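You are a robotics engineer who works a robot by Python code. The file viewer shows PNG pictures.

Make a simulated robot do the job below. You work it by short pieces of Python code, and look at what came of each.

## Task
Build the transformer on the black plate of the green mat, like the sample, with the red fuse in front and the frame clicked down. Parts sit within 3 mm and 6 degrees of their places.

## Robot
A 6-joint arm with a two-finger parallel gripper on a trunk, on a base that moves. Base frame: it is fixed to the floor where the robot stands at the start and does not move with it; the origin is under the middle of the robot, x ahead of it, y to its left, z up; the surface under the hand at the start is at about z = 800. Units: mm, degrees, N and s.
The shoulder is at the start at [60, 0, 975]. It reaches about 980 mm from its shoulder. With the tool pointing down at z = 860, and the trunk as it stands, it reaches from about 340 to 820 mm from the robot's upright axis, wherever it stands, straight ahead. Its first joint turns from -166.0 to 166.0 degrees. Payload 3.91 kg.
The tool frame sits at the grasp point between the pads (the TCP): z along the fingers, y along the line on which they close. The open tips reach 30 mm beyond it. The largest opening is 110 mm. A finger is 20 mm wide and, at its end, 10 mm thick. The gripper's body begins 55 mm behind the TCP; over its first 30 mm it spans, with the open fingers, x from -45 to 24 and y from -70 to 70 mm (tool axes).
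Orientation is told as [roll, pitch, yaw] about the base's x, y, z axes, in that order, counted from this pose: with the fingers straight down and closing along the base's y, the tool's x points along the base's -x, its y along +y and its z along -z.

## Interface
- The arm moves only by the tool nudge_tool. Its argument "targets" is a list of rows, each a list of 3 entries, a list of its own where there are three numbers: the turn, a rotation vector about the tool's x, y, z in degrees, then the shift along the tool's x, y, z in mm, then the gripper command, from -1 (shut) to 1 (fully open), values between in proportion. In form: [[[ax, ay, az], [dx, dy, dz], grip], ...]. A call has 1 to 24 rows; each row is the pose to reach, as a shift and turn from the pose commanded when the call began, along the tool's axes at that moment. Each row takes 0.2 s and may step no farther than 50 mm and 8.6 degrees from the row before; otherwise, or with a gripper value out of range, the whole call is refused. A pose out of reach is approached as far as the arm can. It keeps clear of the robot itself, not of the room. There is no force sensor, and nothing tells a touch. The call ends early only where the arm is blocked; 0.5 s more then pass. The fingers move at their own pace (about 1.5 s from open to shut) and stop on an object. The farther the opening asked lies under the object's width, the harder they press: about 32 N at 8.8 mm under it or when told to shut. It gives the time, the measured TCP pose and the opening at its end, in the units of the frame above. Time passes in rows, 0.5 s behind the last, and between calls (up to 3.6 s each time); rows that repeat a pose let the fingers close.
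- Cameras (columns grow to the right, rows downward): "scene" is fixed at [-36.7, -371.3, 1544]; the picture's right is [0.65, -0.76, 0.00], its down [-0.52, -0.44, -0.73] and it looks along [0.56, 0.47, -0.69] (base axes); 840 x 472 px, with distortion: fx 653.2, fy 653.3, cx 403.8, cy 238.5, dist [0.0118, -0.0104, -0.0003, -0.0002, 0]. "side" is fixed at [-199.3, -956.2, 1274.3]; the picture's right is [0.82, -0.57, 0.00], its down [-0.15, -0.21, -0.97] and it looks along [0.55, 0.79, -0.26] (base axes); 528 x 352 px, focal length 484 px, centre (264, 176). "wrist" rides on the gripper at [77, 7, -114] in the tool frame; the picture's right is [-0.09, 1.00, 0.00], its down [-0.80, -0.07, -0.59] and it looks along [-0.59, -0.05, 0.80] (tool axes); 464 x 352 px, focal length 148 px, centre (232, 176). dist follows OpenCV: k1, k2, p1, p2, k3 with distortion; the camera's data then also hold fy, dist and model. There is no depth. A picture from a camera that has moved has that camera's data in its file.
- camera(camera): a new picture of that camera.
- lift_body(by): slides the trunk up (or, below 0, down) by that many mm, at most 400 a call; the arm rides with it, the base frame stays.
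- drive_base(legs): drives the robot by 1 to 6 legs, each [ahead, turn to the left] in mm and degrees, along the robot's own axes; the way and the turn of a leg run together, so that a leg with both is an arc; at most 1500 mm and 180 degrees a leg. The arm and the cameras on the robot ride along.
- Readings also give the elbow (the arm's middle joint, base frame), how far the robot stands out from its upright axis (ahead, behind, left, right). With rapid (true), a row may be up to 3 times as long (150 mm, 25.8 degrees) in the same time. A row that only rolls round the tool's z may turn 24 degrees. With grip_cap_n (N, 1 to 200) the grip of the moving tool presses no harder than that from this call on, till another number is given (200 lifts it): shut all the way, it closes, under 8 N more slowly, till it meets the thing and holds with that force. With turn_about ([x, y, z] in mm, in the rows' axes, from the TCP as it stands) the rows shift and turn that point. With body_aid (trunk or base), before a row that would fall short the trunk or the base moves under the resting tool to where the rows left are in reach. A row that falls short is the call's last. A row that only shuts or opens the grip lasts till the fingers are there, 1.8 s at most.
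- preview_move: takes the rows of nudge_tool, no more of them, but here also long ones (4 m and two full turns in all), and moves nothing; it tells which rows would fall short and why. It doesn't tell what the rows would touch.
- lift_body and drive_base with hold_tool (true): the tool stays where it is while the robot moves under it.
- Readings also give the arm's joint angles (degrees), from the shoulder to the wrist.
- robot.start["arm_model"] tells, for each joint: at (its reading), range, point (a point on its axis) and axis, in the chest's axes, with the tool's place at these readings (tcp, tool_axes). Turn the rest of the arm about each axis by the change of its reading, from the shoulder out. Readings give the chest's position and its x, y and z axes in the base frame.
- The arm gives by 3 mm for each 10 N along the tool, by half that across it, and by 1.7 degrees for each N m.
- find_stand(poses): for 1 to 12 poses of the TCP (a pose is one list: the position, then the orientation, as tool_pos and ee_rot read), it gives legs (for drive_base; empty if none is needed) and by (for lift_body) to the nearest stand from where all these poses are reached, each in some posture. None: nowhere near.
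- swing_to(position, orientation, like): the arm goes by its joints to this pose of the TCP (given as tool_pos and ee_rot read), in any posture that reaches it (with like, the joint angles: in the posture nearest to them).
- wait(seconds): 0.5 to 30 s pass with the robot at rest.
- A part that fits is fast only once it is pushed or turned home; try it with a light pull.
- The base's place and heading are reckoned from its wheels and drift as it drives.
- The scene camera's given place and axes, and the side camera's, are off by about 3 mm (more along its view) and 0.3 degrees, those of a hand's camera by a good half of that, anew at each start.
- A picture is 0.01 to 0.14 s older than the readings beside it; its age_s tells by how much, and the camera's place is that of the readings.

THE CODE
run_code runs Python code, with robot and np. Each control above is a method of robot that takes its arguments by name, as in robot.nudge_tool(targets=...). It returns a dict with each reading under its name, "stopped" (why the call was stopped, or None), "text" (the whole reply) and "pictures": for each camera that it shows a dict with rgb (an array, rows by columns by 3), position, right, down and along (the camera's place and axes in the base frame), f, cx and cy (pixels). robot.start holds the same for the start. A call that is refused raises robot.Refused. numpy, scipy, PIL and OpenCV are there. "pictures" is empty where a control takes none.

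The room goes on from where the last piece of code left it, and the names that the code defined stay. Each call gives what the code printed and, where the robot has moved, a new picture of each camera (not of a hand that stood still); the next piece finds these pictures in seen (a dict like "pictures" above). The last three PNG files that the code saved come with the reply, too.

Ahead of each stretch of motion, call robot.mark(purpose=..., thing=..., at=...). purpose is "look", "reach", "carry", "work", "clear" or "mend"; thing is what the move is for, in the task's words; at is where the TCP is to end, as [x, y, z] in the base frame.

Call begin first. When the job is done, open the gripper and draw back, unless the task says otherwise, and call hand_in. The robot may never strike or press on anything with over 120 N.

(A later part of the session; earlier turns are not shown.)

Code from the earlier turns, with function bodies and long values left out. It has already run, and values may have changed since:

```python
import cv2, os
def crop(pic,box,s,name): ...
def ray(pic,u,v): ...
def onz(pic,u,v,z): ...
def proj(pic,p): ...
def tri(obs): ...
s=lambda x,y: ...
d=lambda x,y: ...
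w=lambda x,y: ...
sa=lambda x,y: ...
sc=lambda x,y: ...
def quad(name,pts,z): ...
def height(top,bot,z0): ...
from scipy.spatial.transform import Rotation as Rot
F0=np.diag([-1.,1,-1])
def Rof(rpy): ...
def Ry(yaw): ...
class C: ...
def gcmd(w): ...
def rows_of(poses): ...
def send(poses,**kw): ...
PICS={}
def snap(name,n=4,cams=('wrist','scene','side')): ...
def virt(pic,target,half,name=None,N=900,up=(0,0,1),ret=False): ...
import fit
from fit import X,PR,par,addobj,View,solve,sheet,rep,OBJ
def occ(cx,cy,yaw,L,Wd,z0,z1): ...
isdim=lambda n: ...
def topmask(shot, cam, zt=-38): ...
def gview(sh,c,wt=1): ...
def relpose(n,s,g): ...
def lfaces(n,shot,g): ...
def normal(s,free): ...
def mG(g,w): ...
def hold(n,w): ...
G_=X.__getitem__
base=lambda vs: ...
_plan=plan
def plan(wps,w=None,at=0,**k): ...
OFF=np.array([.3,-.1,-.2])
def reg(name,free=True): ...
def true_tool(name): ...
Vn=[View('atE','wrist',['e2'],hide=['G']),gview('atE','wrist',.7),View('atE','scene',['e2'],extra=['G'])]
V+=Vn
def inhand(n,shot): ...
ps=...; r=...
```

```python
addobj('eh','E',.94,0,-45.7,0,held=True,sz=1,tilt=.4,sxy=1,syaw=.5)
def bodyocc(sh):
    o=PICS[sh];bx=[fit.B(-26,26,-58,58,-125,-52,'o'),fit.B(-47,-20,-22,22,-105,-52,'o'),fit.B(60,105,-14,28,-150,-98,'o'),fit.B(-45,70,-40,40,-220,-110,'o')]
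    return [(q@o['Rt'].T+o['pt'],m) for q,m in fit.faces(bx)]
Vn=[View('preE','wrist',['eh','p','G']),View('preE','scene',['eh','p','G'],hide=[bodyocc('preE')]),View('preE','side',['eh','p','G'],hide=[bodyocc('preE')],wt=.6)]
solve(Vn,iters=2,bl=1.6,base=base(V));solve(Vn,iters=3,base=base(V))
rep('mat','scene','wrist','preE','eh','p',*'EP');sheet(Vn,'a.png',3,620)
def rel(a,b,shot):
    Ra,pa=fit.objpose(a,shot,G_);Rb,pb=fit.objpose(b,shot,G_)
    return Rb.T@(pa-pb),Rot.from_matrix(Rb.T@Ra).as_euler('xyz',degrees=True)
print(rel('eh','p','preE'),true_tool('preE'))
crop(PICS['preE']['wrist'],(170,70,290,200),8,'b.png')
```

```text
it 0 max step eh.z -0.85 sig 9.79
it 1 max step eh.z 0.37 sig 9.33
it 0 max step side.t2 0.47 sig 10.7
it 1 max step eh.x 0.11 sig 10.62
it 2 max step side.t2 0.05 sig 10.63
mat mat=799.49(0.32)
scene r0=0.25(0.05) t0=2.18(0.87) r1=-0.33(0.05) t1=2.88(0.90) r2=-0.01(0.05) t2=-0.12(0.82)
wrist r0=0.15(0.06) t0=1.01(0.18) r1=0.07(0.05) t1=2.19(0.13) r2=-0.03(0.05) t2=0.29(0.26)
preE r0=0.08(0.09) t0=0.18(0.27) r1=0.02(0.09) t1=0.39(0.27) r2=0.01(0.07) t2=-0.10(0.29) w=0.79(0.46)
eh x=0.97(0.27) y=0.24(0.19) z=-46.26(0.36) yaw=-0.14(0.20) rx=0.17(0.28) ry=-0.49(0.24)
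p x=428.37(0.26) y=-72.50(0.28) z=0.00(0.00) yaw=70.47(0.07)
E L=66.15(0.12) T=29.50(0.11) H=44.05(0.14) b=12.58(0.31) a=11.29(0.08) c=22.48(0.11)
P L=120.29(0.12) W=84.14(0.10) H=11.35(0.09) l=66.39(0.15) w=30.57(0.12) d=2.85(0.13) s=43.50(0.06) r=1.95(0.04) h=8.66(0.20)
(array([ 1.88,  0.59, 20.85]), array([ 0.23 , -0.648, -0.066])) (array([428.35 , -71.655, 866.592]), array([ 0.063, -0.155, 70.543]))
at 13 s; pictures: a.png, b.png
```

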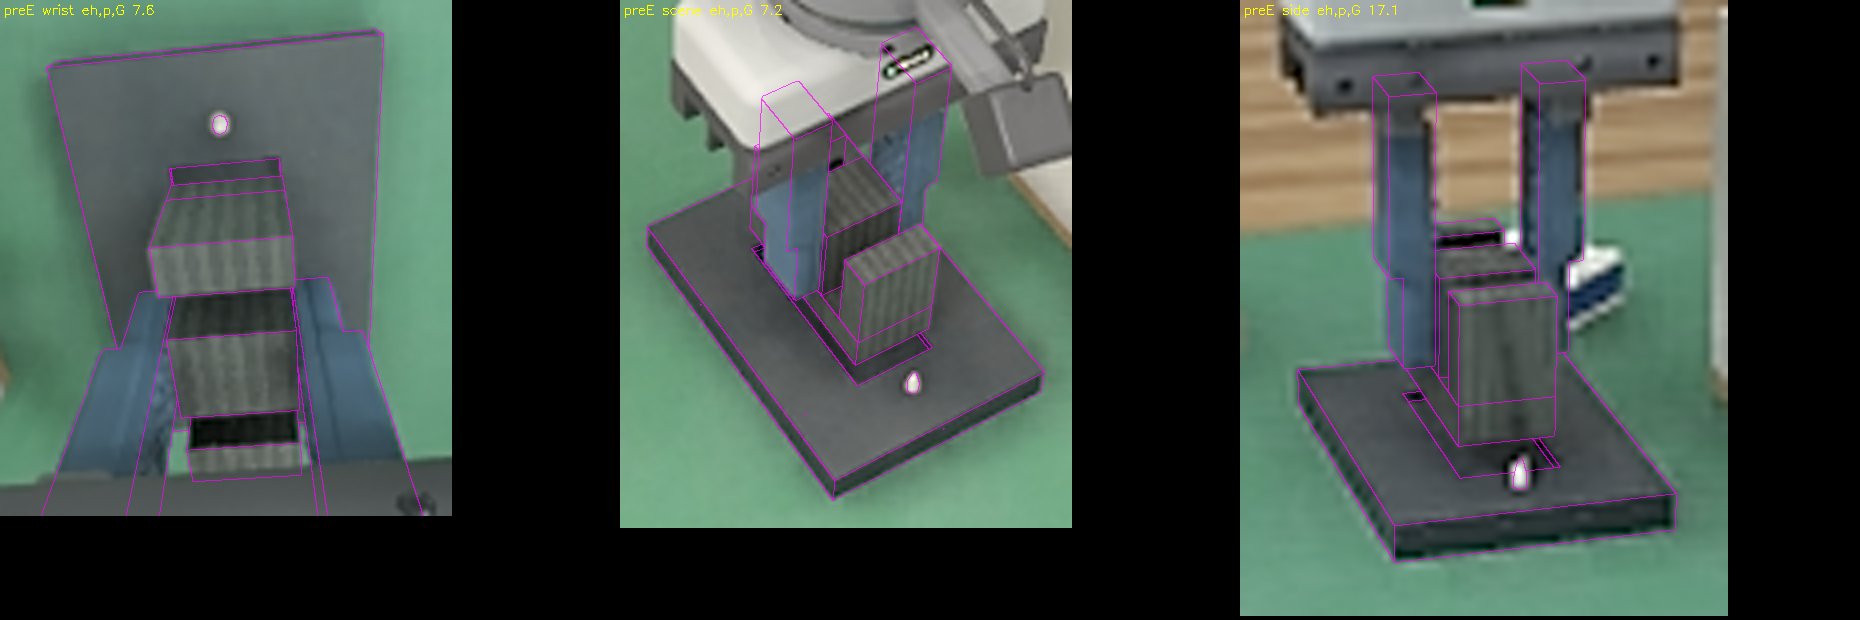

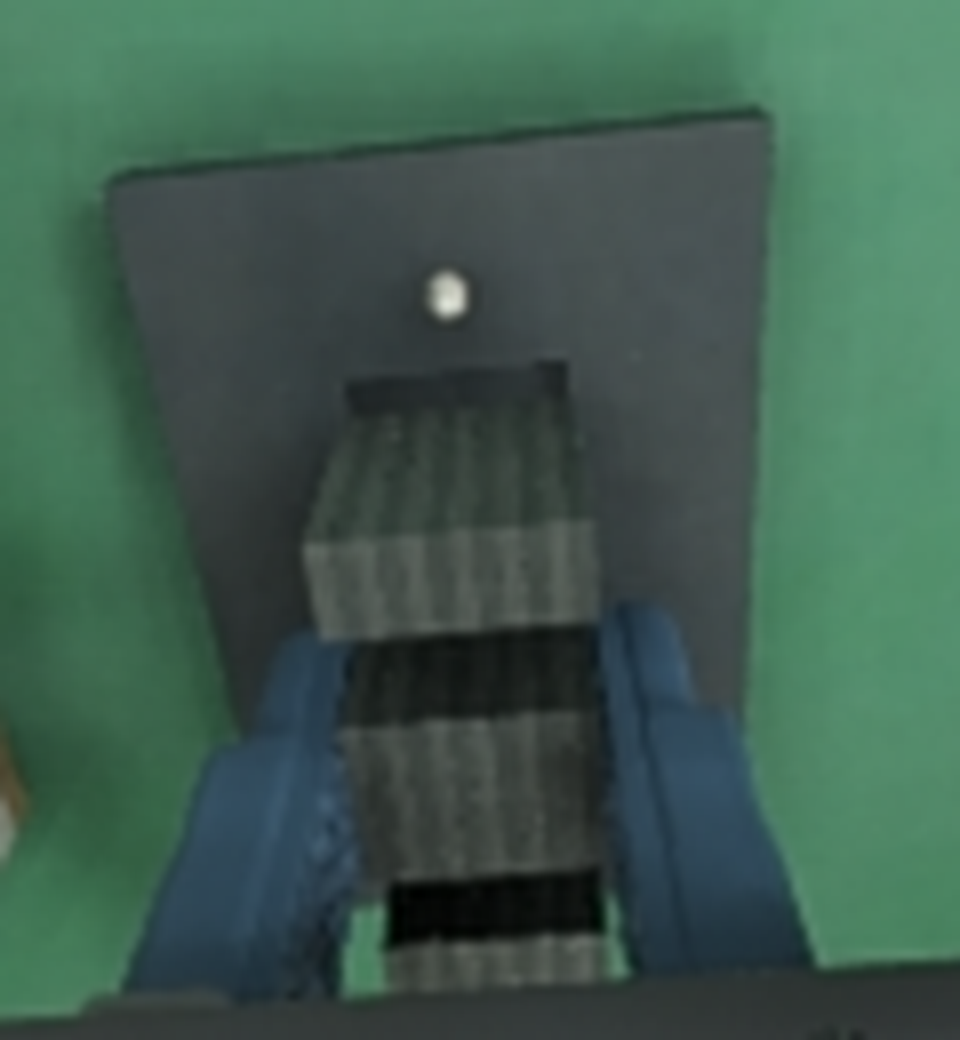

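```python
def pl(u,v,z=0):
    a=np.radians(X['p.yaw']);return np.array([u*np.cos(a)-v*np.sin(a),u*np.sin(a)+v*np.cos(a),z])
t0=C.p+pl(-1.8,-.5)
robot.mark(purpose='carry',thing='E core into the recess of the black plate',at=[t0[0],t0[1],853])
ps=[(np.array([t0[0],t0[1],z]),70.4,0.) for z in(863,860,857.5,855.5,854,853)]
r=send(ps)
o=snap('inE',6);reg('inE',False)
addobj('eh2','E',.97,0.1,-46.1,0,held=True,sz=.6,tilt=.5,sxy=.5,syaw=.4)
V+=Vn
Vn=[View('inE','wrist',['eh2','p','G']),View('inE','scene',['eh2','p','G'],hide=[bodyocc('inE')]),View('inE','side',['eh2','p','G'],hide=[bodyocc('inE')],wt=.6)]
solve(Vn,iters=2,bl=1.6,base=base(V));solve(Vn,iters=3,base=base(V))
rep('inE','eh2','p');sheet(Vn,'a.png',3,620)
print(rel('eh2','p','inE'),true_tool('inE'))
crop(PICS['inE']['wrist'],(170,70,290,200),8,'b.png');crop(PICS['inE']['scene'],(410,300,510,405),9,'c.png')
```

```text
cmd [427.87  -73.464 853.   ] 70.4 | got [427.2, -72.9, 852.7] [0.2, -0.1, 70.6] w 30.2 d [-0.67   0.564 -0.3  ] t 14.7 stopped None
inE cam-cmd [ 1.463 -2.071  0.197] [0.144 0.143 0.167] read-cmd [-0.67   0.564 -0.3  ] [0.161 0.155 0.2  ]
it 0 max step eh2.x -0.49 sig 10.0
it 1 max step eh2.z 0.17 sig 9.62
it 0 max step inE.t2 0.33 sig 11.56
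it 1 max step side.t2 0.48 sig 11.4
it 2 max step side.t2 -0.33 sig 11.4
inE r0=0.02(0.09) t0=0.31(0.25) r1=0.03(0.09) t1=0.36(0.25) r2=-0.03(0.07) t2=0.23(0.30) w=0.70(0.46)
eh2 x=0.41(0.20) y=0.08(0.21) z=-45.94(0.31) yaw=-0.03(0.20) rx=0.01(0.31) ry=-0.10(0.19)
p x=428.31(0.23) y=-72.57(0.25) z=0.00(0.00) yaw=70.48(0.06)
(array([-0.635, -0.418,  7.846]), array([ 0.233, -0.203,  0.036])) (array([428.573, -73.858, 853.175]), array([ 0.226, -0.106, 70.553]))
at 15 s; pictures: scene, wrist, side, a.png, b.png, c.png
```

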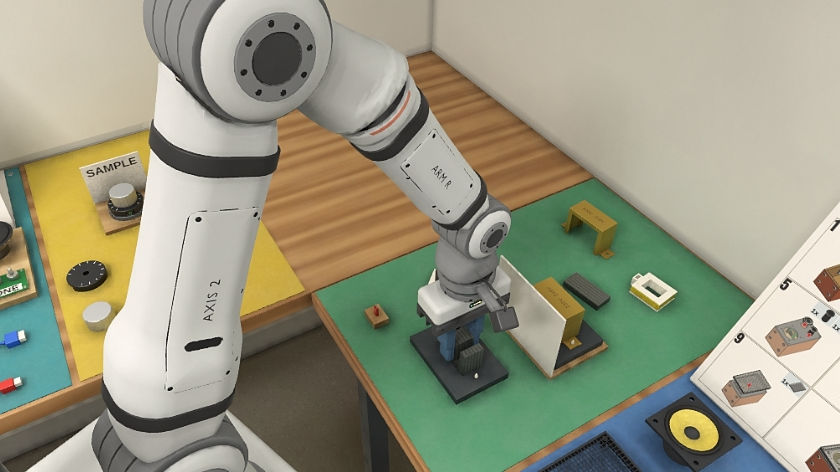

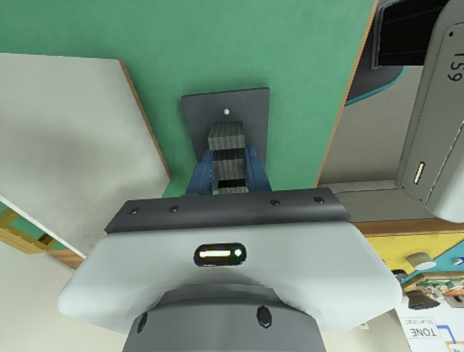

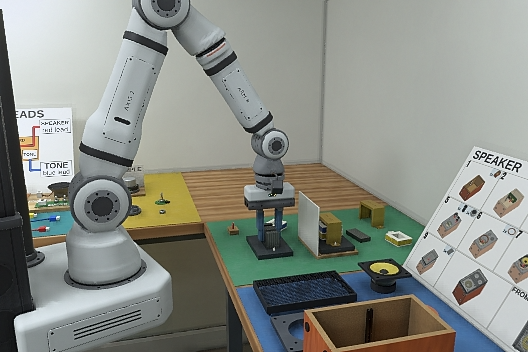

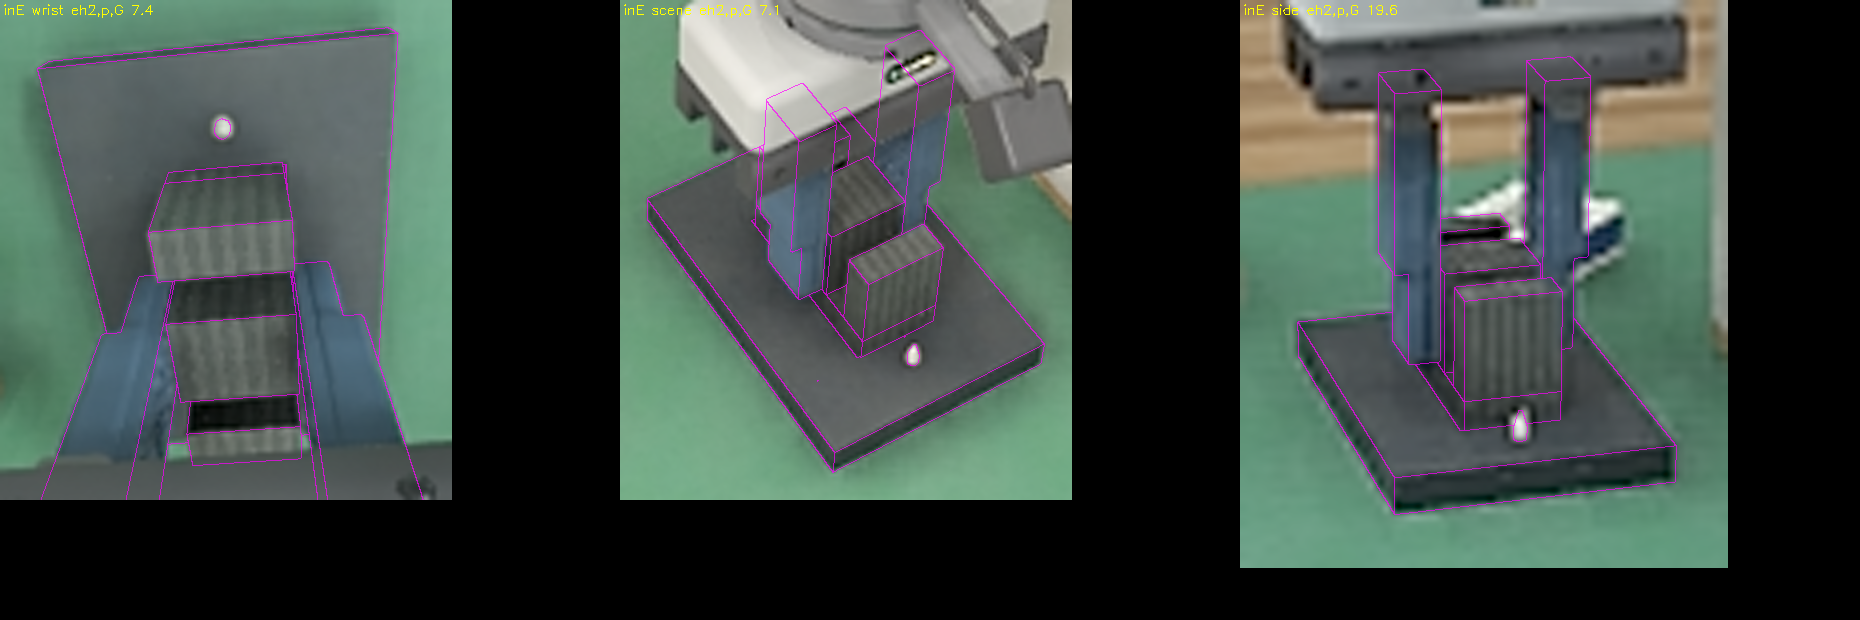

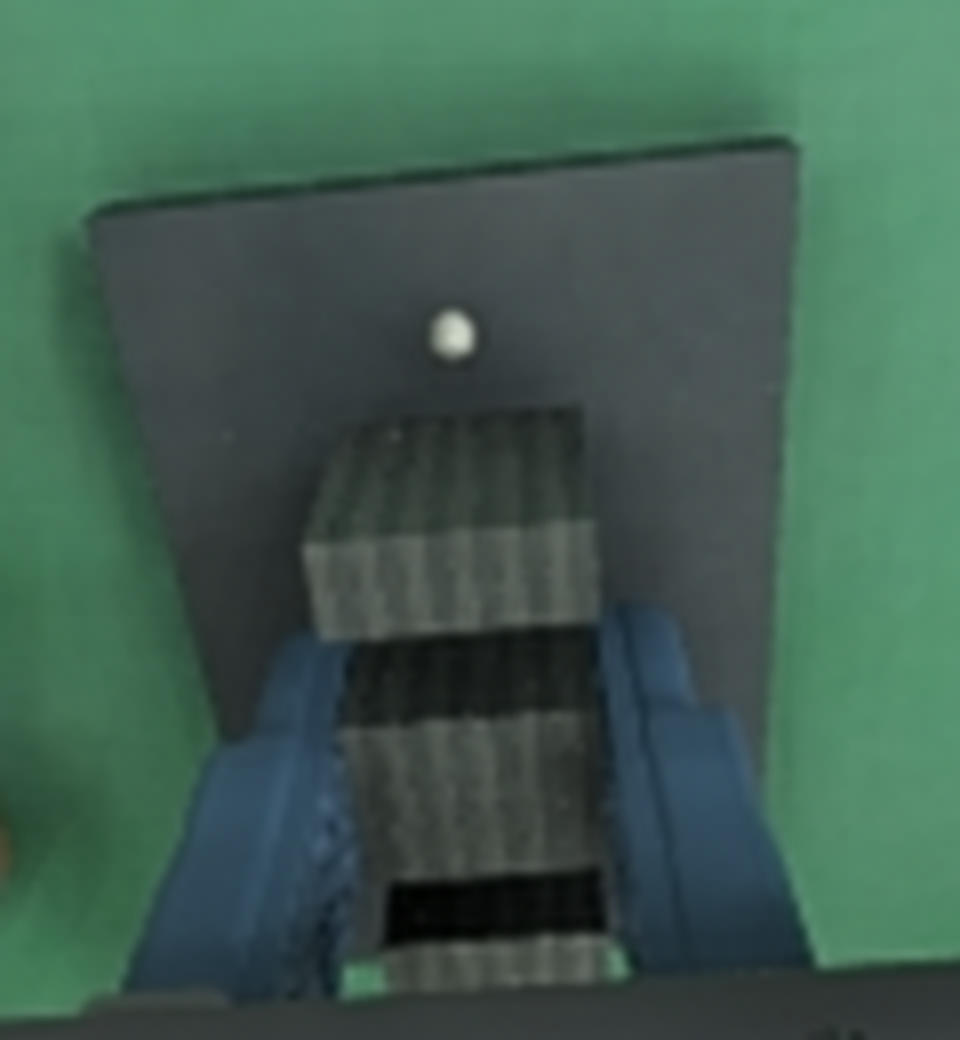

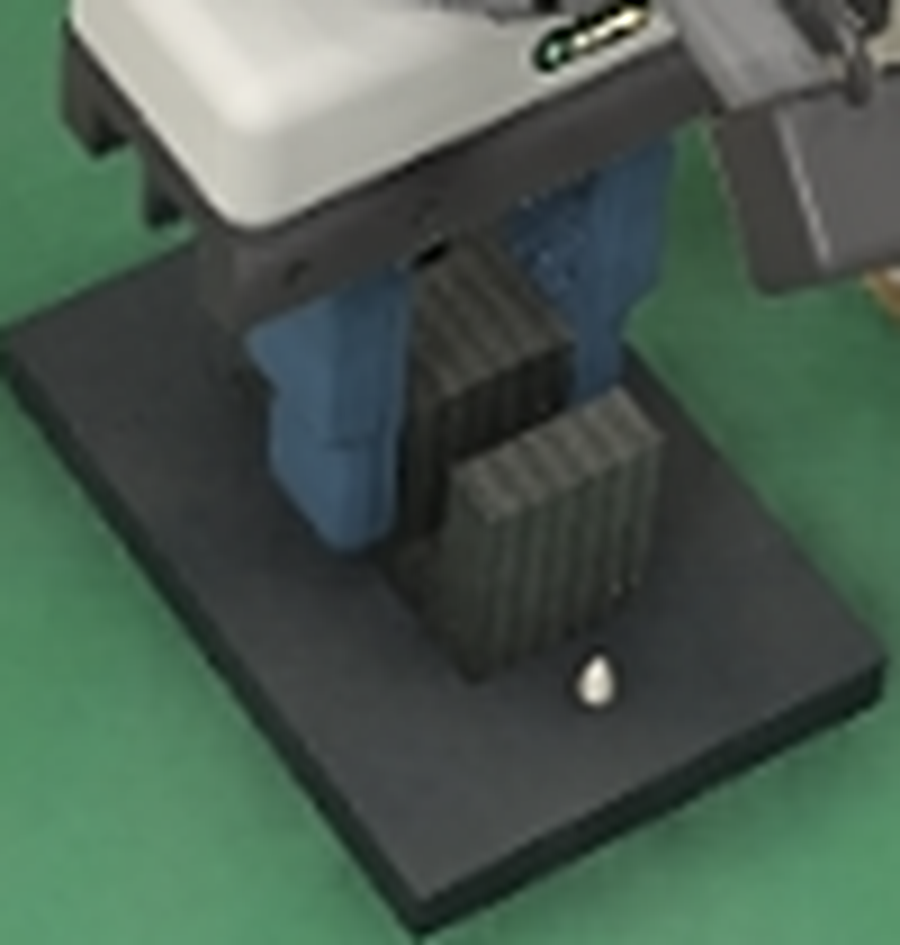

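```python
V+=Vn
Sc=fit.camera('start','scene',G_);Dc=fit.camera('start','side',G_)
print('card',tri([(Sc,340+647/4,180+301/4),(Dc,210+537/6,180+66/6)]),tri([(Sc,340+903/4,180+563/4),(Dc,210+656/6,180+162/6)]))
b0=onz(Sc,690,378,802);print('board bottom-left',b0, proj(Dc,b0))
# left edge of the board: plane from the scene camera through it, cut with the side camera's ray to the top corner
o1,d1=ray(Sc,690,378);_,d2=ray(Sc,839,203);n=np.cross(d1,d2);o2,d3=ray(Dc,474,146);b1=o2+d3*((o1-o2)@n)/(d3@n);print('board top-left',b1)
yc=np.array([X['y.x'],X['y.y']]);a=np.radians(X['y.yaw']);gy=yc+4.3*np.array([-np.sin(a),np.cos(a)]);print(gy,X['y.yaw'])
for t in np.linspace(0,1,6): q=b0+(b1-b0)*t;print(q,np.linalg.norm(q[:2]-gy))
print(robot.find_stand(poses=[[[gy[0],gy[1],832],[0,0,-11.7]]])['text'] if 0 else '')
```

```text
card (array([525.65 , -65.378, 924.43 ]), [0.0, 0.0]) (array([ 480.834, -189.919,  925.902]), [0.7, 0.7])
board bottom-left [ 604.367 -330.736  802.   ] [[402.684 267.519]]
board top-left [ 741.72  -381.356 1065.448]
[ 715.431 -221.361] -11.641452353921746
[ 604.367 -330.736  802.   ] 155.87910119443123
[ 631.838 -340.86   854.69 ] 145.83583284735454
[ 659.308 -350.984  907.379] 141.25200654274963
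[ 686.779 -361.108  960.069] 142.65486959581196
[ 714.249 -371.232 1012.759] 149.87640756108644
[ 741.72  -381.356 1065.448] 162.14100815157568
at 15 s; pictures: none, as the robot has not moved
```

```python
robot.mark(purpose='clear',thing='E core',at=[C.p[0],C.p[1],900])
r=send(hold(1,48.))
robot.mark(purpose='reach',thing='yellow coil',at=[gy[0],gy[1],832])
g0=np.array([gy[0]-.2,gy[1]+.1,832.])
ps=plan([((C.p[0],C.p[1],990),66),((560,-150,995),30),((g0[0],g0[1],940),-11.6),(g0,-11.6)],w=78,at=4,v=45,blend=45,acc=.25)
print(len(ps));print(np.array([[*p,y] for p,y,w in ps]).round(0))
print(robot.preview_move(targets=rows_of(ps))['text'])
r=send(ps)
o=snap('atY',6);reg('atY')
addobj('e3','E',*(np.array([X['p.x'],X['p.y']])+pl(-.4,-.3)[:2]),7.6,70.5,sz=1,sxy=1,syaw=1)
Vn=[View('atY','wrist',['y','G']),View('atY','scene',['y','G'],hide=[bodyocc('atY')]),View('atY','scene',['e3','p']),View('atY','side',['e3','p'],wt=.6)]
solve(Vn,iters=2,bl=1.6,base=base(V));solve(Vn,iters=3,base=base(V))
rep('atY','y','e3','p','C','K');sheet(Vn,'a.png',4,480)
print(inhand('y','atY'),rel('e3','p','atY'),true_tool('atY'))
crop(PICS['atY']['wrist'],(170,100,290,200),9,'b.png')
```

```text
cmd [427.87  -73.464 853.   ] 70.4 | got [427.5, -72.9, 852.4] [0.2, -0.1, 70.6] w 47.8 d [-0.37   0.564 -0.6  ] t 15.5 stopped None
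18
[[ 428.  -73.  864.   70.]
 [ 428.  -73.  885.   69.]
 [ 428.  -73.  916.   68.]
 [ 429.  -74.  958.   67.]
 [ 449.  -86.  988.   60.]
 [ 477. -102.  992.   53.]
 [ 505. -118.  993.   45.]
 [ 533. -134.  994.   37.]
 [ 561. -150.  991.   30.]
 [ 590. -164.  984.   22.]
 [ 618. -177.  974.   14.]
 [ 647. -190.  964.    7.]
 [ 676. -203.  954.   -1.]
 [ 704. -216.  934.   -9.]
 [ 715. -221.  895.  -12.]
 [ 715. -221.  864.  -12.]
 [ 715. -221.  843.  -12.]
 [ 715. -221.  832.  -12.]]
every row is in reach
cmd [ 715.231 -221.261  832.   ] -11.6 | got [715.5, -220.6, 832.1] [0.0, 0.1, -11.4] w 77.7 d [0.269 0.661 0.1  ] t 19.6 stopped None
atY cam-cmd [ 1.429 -0.253 -0.269] [0.154 0.241 0.182] read-cmd [0.269 0.661 0.1  ] [0.02  0.098 0.2  ]
it 0 max step atY.w 0.84 sig 10.95
it 1 max step atY.w 0.18 sig 10.2
it 0 max step atY.w 0.26 sig 12.31
it 1 max step e3.z -0.09 sig 12.23
it 2 max step side.t2 -0.37 sig 12.22
atY r0=0.02(0.09) t0=0.40(0.28) r1=-0.06(0.09) t1=0.12(0.24) r2=-0.00(0.08) t2=-0.38(0.24) w=1.34(0.46)
y x=714.29(0.27) y=-225.64(0.24) z=0.00(0.00) yaw=-11.73(0.10)
e3 x=428.48(0.35) y=-73.16(0.29) z=7.74(0.42) yaw=70.31(0.25)
p x=428.19(0.21) y=-72.50(0.23) z=0.00(0.00) yaw=70.46(0.05)
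C L=43.22(0.06) W=51.21(0.07) H=15.37(0.07) l=22.16(0.09) w=30.29(0.10) f=1.24(0.07) i=0.98(0.05)
K a=14.84(0.18) b=8.69(0.07) c=8.83(0.31) d=4.70(0.20) h=-0.19(0.11) e=4.19(0.11) z=0.26(0.32)
(array([ -1.015,  -4.939, -32.065]), array([-0.061, -0.068, -0.254])) (array([-0.523, -0.488,  7.745]), array([ 0.   ,  0.   , -0.159])) (array([ 716.299, -221.042,  831.5  ]), array([  0.061,   0.068, -11.473]))
at 20 s; pictures: scene, wrist, side, a.png, b.png
```

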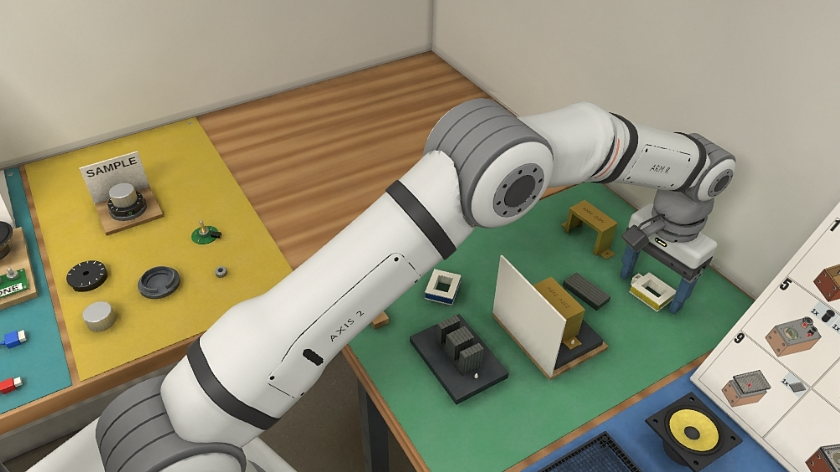

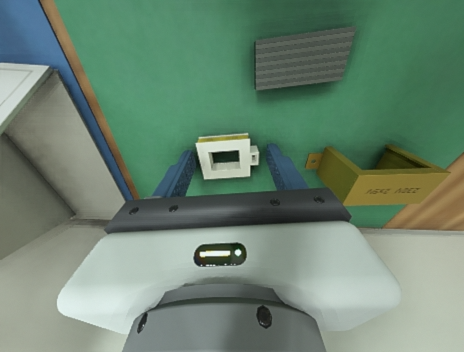

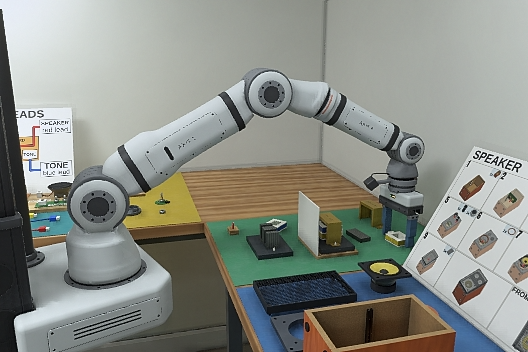

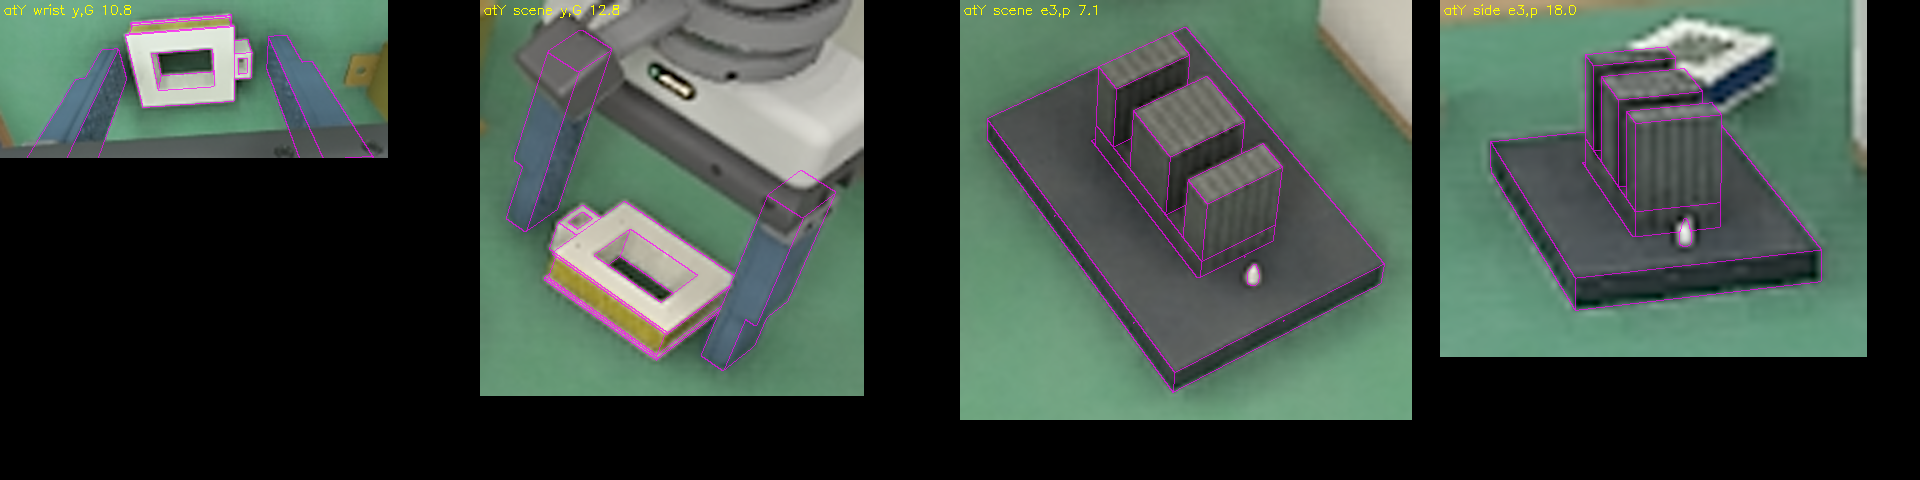

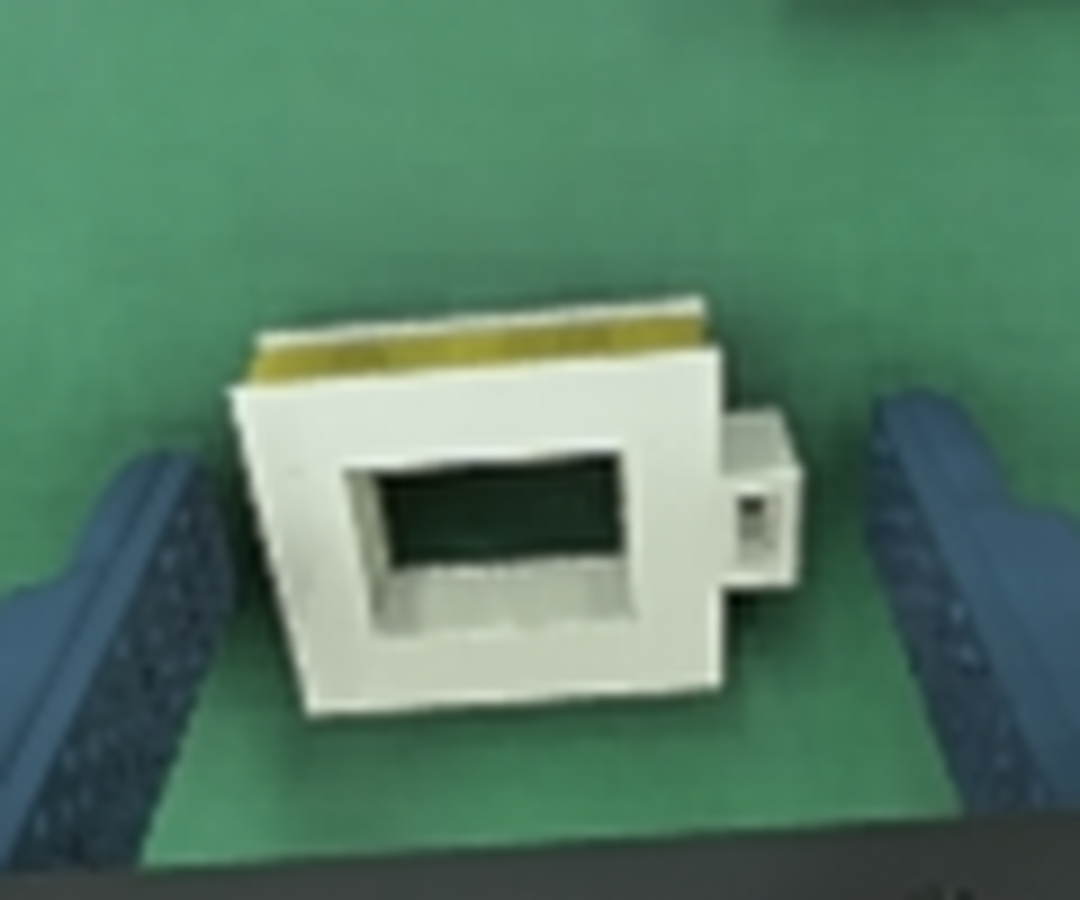

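```python
V+=Vn
robot.mark(purpose='reach',thing='yellow coil',at=list(C.p))
r=send(hold(1,0.))
if 55<r['gripper_width']<63:
    t0=np.array([424.3,-70.7,890.])
    robot.mark(purpose='carry',thing='yellow coil onto the middle leg of the E core',at=list(t0))
    ps=plan([((C.p[0],C.p[1],930),-11.6),((580,-155,992),26),((t0[0],t0[1],990),68),(t0,70.3)],v=45,blend=45,acc=.25)
    print(np.array([[*p,y] for p,y,w in ps]).round(0))
    r=send(ps)
    o=snap('preY',6);reg('preY')
    addobj('yh','Y',-1.0,-4.3,-32.1,0,held=True,sz=.6,tilt=.5,sxy=.5,syaw=.5)
    def trio(sh,objs,hide=()): return [View(sh,'wrist',objs,hide=list(hide)),View(sh,'scene',objs,hide=[bodyocc(sh)]+list(hide)),View(sh,'side',objs,hide=[bodyocc(sh)]+list(hide),wt=.6)]
    Vn=trio('preY',['yh','e3','p','G'])
    solve(Vn,iters=2,bl=1.6,base=base(V));solve(Vn,iters=3,base=base(V))
    rep('preY','yh','e3','p');sheet(Vn,'a.png',3,620)
    print(rel('yh','e3','preY'),true_tool('preY'))
    crop(PICS['preY']['wrist'],(170,70,290,200),8,'b.png')
```

```text
cmd [ 715.231 -221.261  832.   ] -11.6 | got [715.4, -221.1, 831.7] [0.0, 0.2, -11.4] w 59.2 d [ 0.169  0.161 -0.3  ] t 20.9 stopped None
[[ 715. -221.  843.  -12.]
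 [ 715. -221.  864.  -12.]
 [ 715. -221.  896.  -11.]
 [ 698. -213.  933.   -7.]
 [ 670. -199.  951.    1.]
 [ 642. -186.  963.    9.]
 [ 614. -172.  976.   16.]
 [ 586. -158.  986.   24.]
 [ 558. -143.  991.   32.]
 [ 529. -128.  991.   40.]
 [ 501. -112.  991.   47.]
 [ 472.  -96.  991.   55.]
 [ 444.  -81.  986.   63.]
 [ 425.  -71.  954.   69.]
 [ 424.  -71.  922.   70.]
 [ 424.  -71.  901.   70.]
 [ 424.  -71.  890.   70.]]
cmd [424.3 -70.7 890. ] 70.3 | got [424.8, -70.1, 889.1] [0.3, -0.1, 70.4] w 59.2 d [ 0.5  0.6 -0.9] t 24.8 stopped None
preY cam-cmd [ 0.512  1.109 -0.41 ] [-0.009  0.359  0.175] read-cmd [ 0.5  0.6 -0.9] [0.195 0.249 0.1  ]
it 0 max step preY.t2 -0.37 sig 12.7
it 1 max step preY.t1 -0.12 sig 12.01
it 0 max step preY.w 0.26 sig 14.53
it 1 max step preY.w 0.34 sig 14.26
it 2 max step preY.w 0.28 sig 14.15
preY r0=-0.06(0.07) t0=-0.09(0.21) r1=0.05(0.08) t1=-0.69(0.21) r2=-0.02(0.07) t2=-0.24(0.23) w=0.92(0.43)
yh x=-0.86(0.09) y=-4.42(0.05) z=-32.25(0.20) yaw=-0.29(0.08) rx=-0.19(0.14) ry=0.11(0.13)
e3 x=428.36(0.26) y=-73.12(0.24) z=7.92(0.30) yaw=70.13(0.22)
p x=428.21(0.19) y=-72.35(0.20) z=0.00(0.00) yaw=70.46(0.05)
(array([-0.02 , -0.023, 49.611]), array([ 0.051,  0.196, -0.05 ])) (array([424.648, -70.856, 889.253]), array([ 0.243,  0.081, 70.372]))
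at 25 s; pictures: scene, wrist, side, a.png, b.png
```

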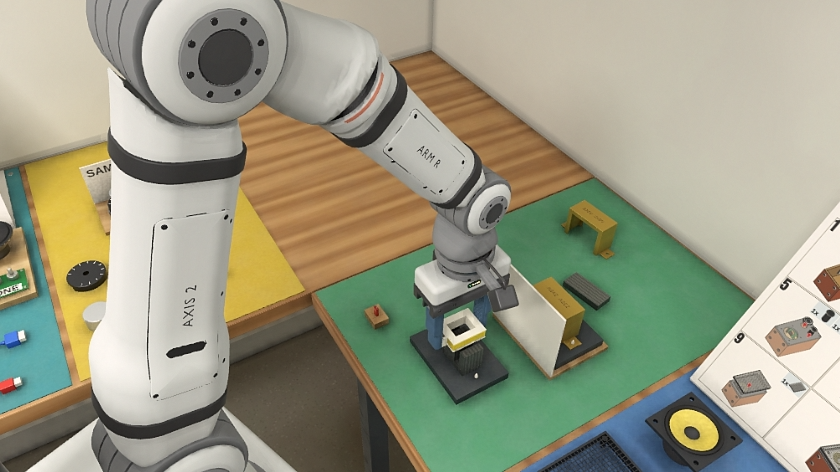

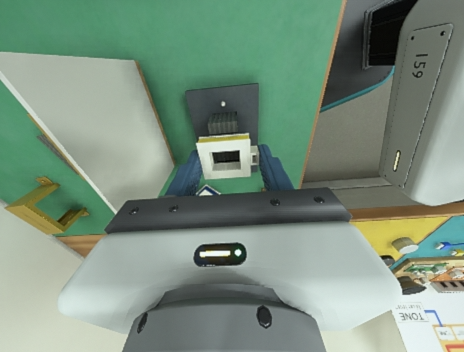

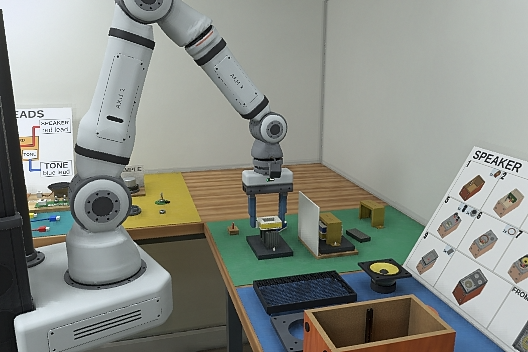

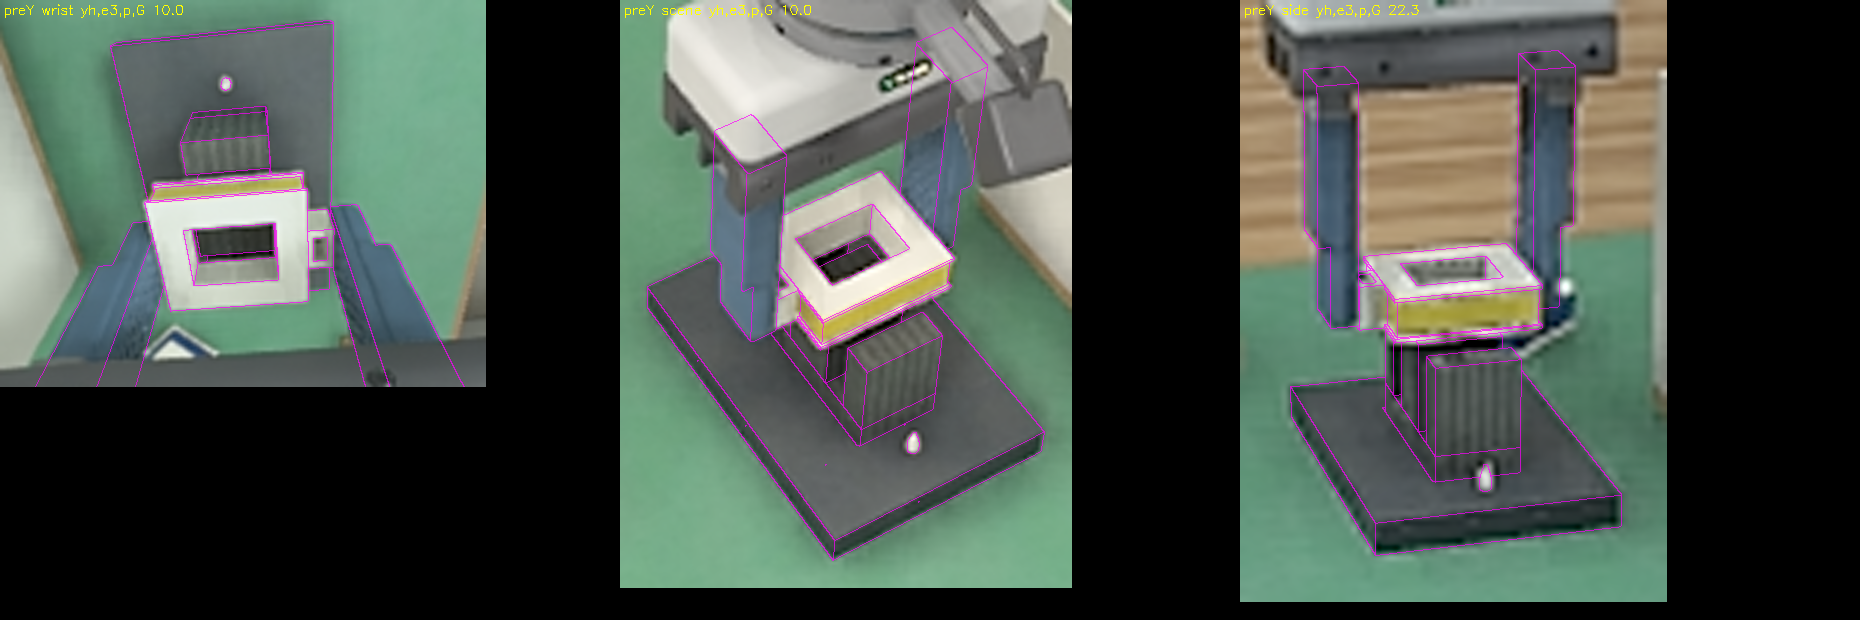

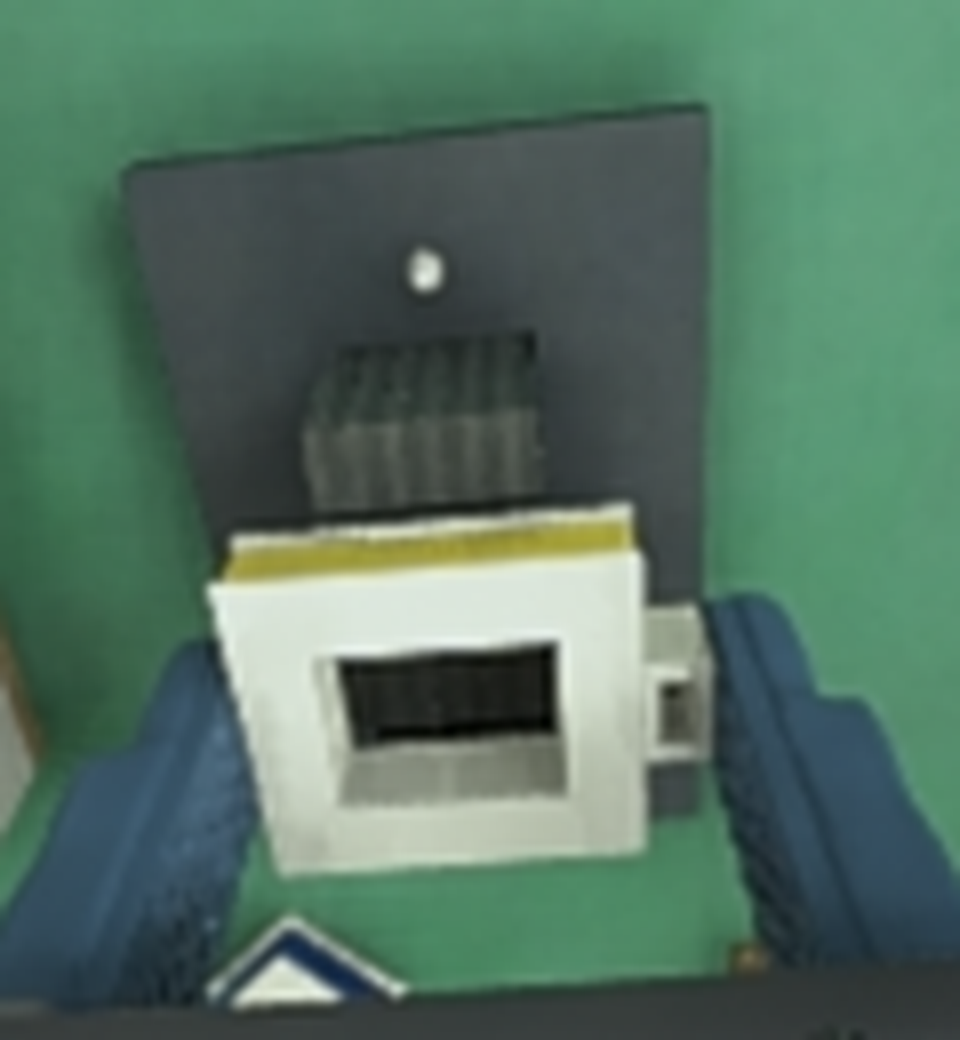

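```python
V+=Vn
def down(zs,w=None): return [(np.array([C.p[0],C.p[1],z]),C.yaw,C.w if w is None else w) for z in zs]
def shift(a,b,box):
    x0,y0,x1,y1=box
    A=a['rgb'][y0:y1,x0:x1].mean(2).astype(np.float32);Bq=b['rgb'][y0:y1,x0:x1].mean(2).astype(np.float32)
    M=np.eye(2,3,dtype=np.float32)
    try: cc,M=cv2.findTransformECC(A,Bq,M,cv2.MOTION_TRANSLATION,(3,50,1e-4),None,1)
    except Exception as e: return np.array([9,9.]),0
    return M[:,2],cc
robot.mark(purpose='carry',thing='yellow coil down the middle leg of the E core',at=[C.p[0],C.p[1],851])
r=send(down([887,884.5,882.5,880.5,878.5]))
o=snap('midY',3,('wrist',))
sh,cc=shift(PICS['preY']['wrist'],o['wrist'],(194,138,256,183));print(sh,cc)
dz=r['tool_pos'][2]-C.p[2]
if dz<1.8 and np.abs(sh).max()<.6:
    r=send(down([874,867,860,855.5,852.5,850.8]))
    o=snap('inY',6);reg('inY',False)
    print(shift(PICS['preY']['wrist'],o['wrist'],(194,138,256,183)))
    addobj('yh2','Y',-.86,-4.42,-32.25,-.2,held=True,sz=.6,tilt=.5,sxy=.5,syaw=.5)
    Vn=trio('inY',['yh2','e3','p','G'])
    solve(Vn,iters=2,bl=1.6,base=base(V));solve(Vn,iters=2,base=base(V))
    rep('inY','yh2','e3','p');sheet(Vn,'a.png',3,620)
    print(rel('yh2','e3','inY'),true_tool('inY'))
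crop(o['wrist'],(170,70,290,200),8,'b.png')
```

```text
cmd [424.3 -70.7 878.5] 70.3 | got [424.0, -71.4, 876.5] [0.3, -0.1, 70.4] w 59.2 d [-0.3 -0.7 -2. ] t 26.3 stopped None
[-0.102  0.183] 0.964294439529663
cmd [424.3 -70.7 850.8] 70.3 | got [425.2, -71.0, 850.5] [0.2, -0.1, 70.4] w 59.2 d [ 0.9 -0.3 -0.3] t 27.8 stopped None
inY cam-cmd [ 1.706 -1.297  0.223] [-0.065  0.356  0.186] read-cmd [ 0.9 -0.3 -0.3] [0.161 0.155 0.1  ]
(array([ 0.112, -0.054], dtype=float32), 0.6320502617867535)
it 0 max step inY.t1 0.55 sig 12.99
it 1 max step inY.w 0.37 sig 11.99
it 0 max step inY.w 0.45 sig 14.08
it 1 max step yh2.ry 0.11 sig 13.72
inY r0=0.06(0.08) t0=-0.60(0.19) r1=0.03(0.08) t1=0.73(0.19) r2=-0.05(0.07) t2=0.49(0.22) w=1.07(0.43)
yh2 x=-0.82(0.11) y=-4.35(0.06) z=-32.26(0.21) yaw=-0.16(0.12) rx=-0.02(0.21) ry=0.35(0.22)
e3 x=428.46(0.20) y=-73.06(0.20) z=7.67(0.19) yaw=70.34(0.12)
p x=428.26(0.18) y=-72.45(0.19) z=0.00(0.00) yaw=70.48(0.05)
(array([ 0.184, -0.161, 11.873]), array([ 0.284,  0.352, -0.102])) (array([425.008, -70.765, 851.256]), array([ 0.308, -0.003, 70.395]))
at 28 s; pictures: scene, wrist, side, a.png, b.png
```

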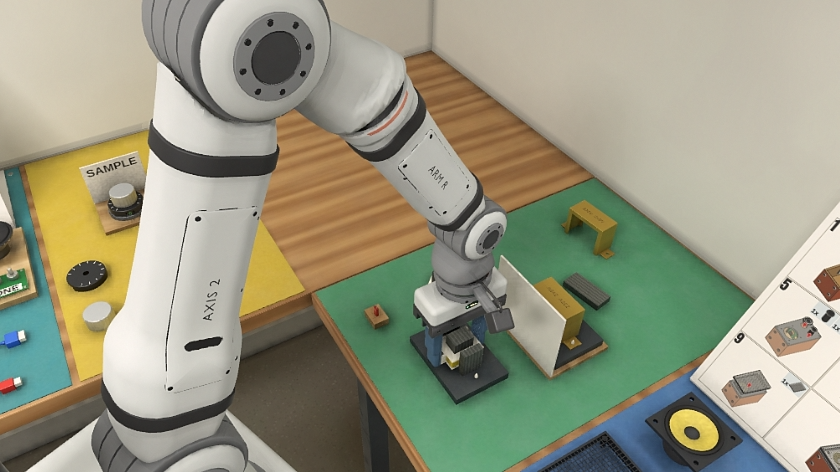

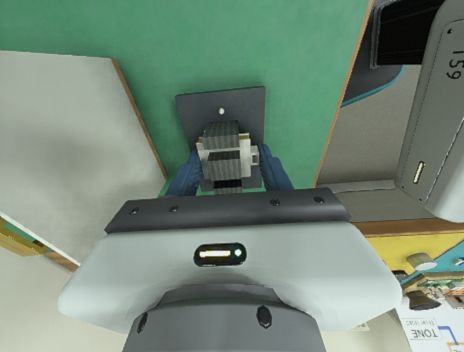

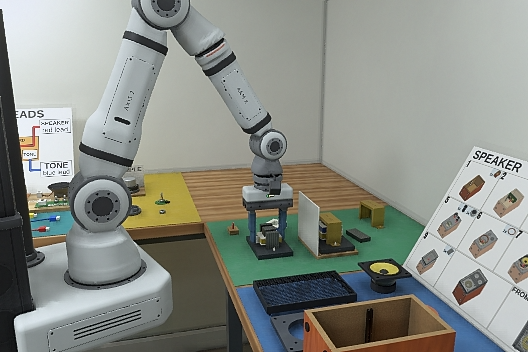

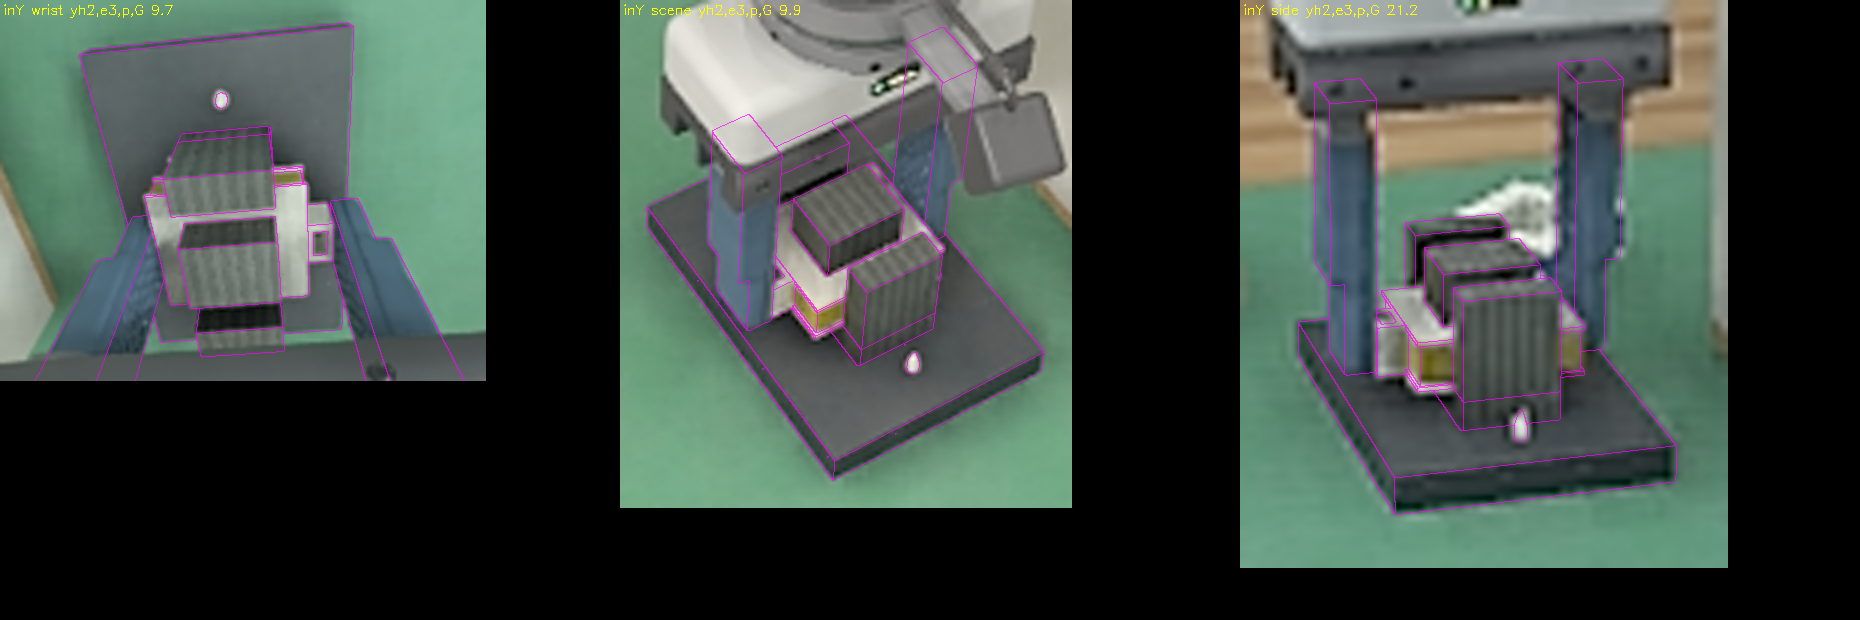

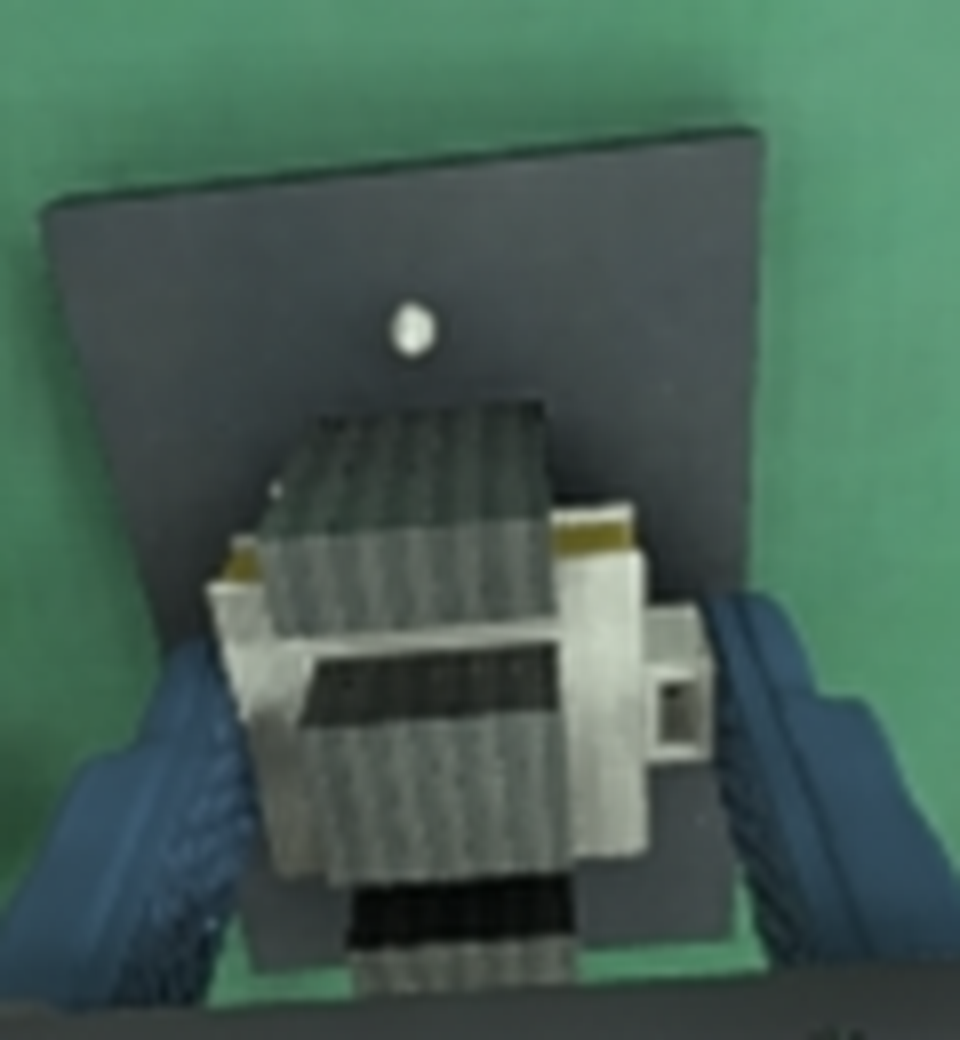

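```python
V+=Vn
exec('''
def mU(g):
    L,W,H,s,h=[g('U.'+k) for k in 'L W H s h'.split()]
    return [B(-L/2,L/2,-W/2,W/2,-H,0,'u')]+[B(k*s-.5,k*s+.5,-.5,.5,0,h,'l') for k in(-1,1)]
MOD['U']=mU
''',fit.__dict__)
par('U.s',2,.5);par('U.h',3,1);par('U.H',20,.01,1)
W1=fit.camera('aboveE','wrist',G_);W2=fit.camera('gripE','wrist',G_)
crop(PICS['gripE']['wrist'],(384,100,464,180),12,'b.png')
# sample frame top corners
c1=onz(W1,1040/3,430/3,873);c2=onz(W1,1260/3,347/3,873);c3=onz(W1,1042/3,497/3,873);print(c1,c2,c3)
pf=tri([(Sc,340+980/4,180+520/4),(Dc,210+789/6,180+250/6),(W1,1260/3,347/3)]);print(pf)
print(tri([(Sc,340+931/4,180+648/4),(Dc,210+752/6,180+381/6)]),tri([(W1,960/3,425/3),(W2,360,167)]))
```

```text
[ 581.495 -117.248  873.   ] [ 558.291 -182.661  873.   ] [ 549.171 -105.688  873.   ]
(array([ 557.824, -183.347,  872.789]), [0.6, 0.5, 0.5])
(array([ 538.655, -185.699,  823.816]), [0.0, 0.0]) (array([ 568.602, -104.068,  823.62 ]), [1.1, 1.1])
at 28 s; pictures: b.png
```

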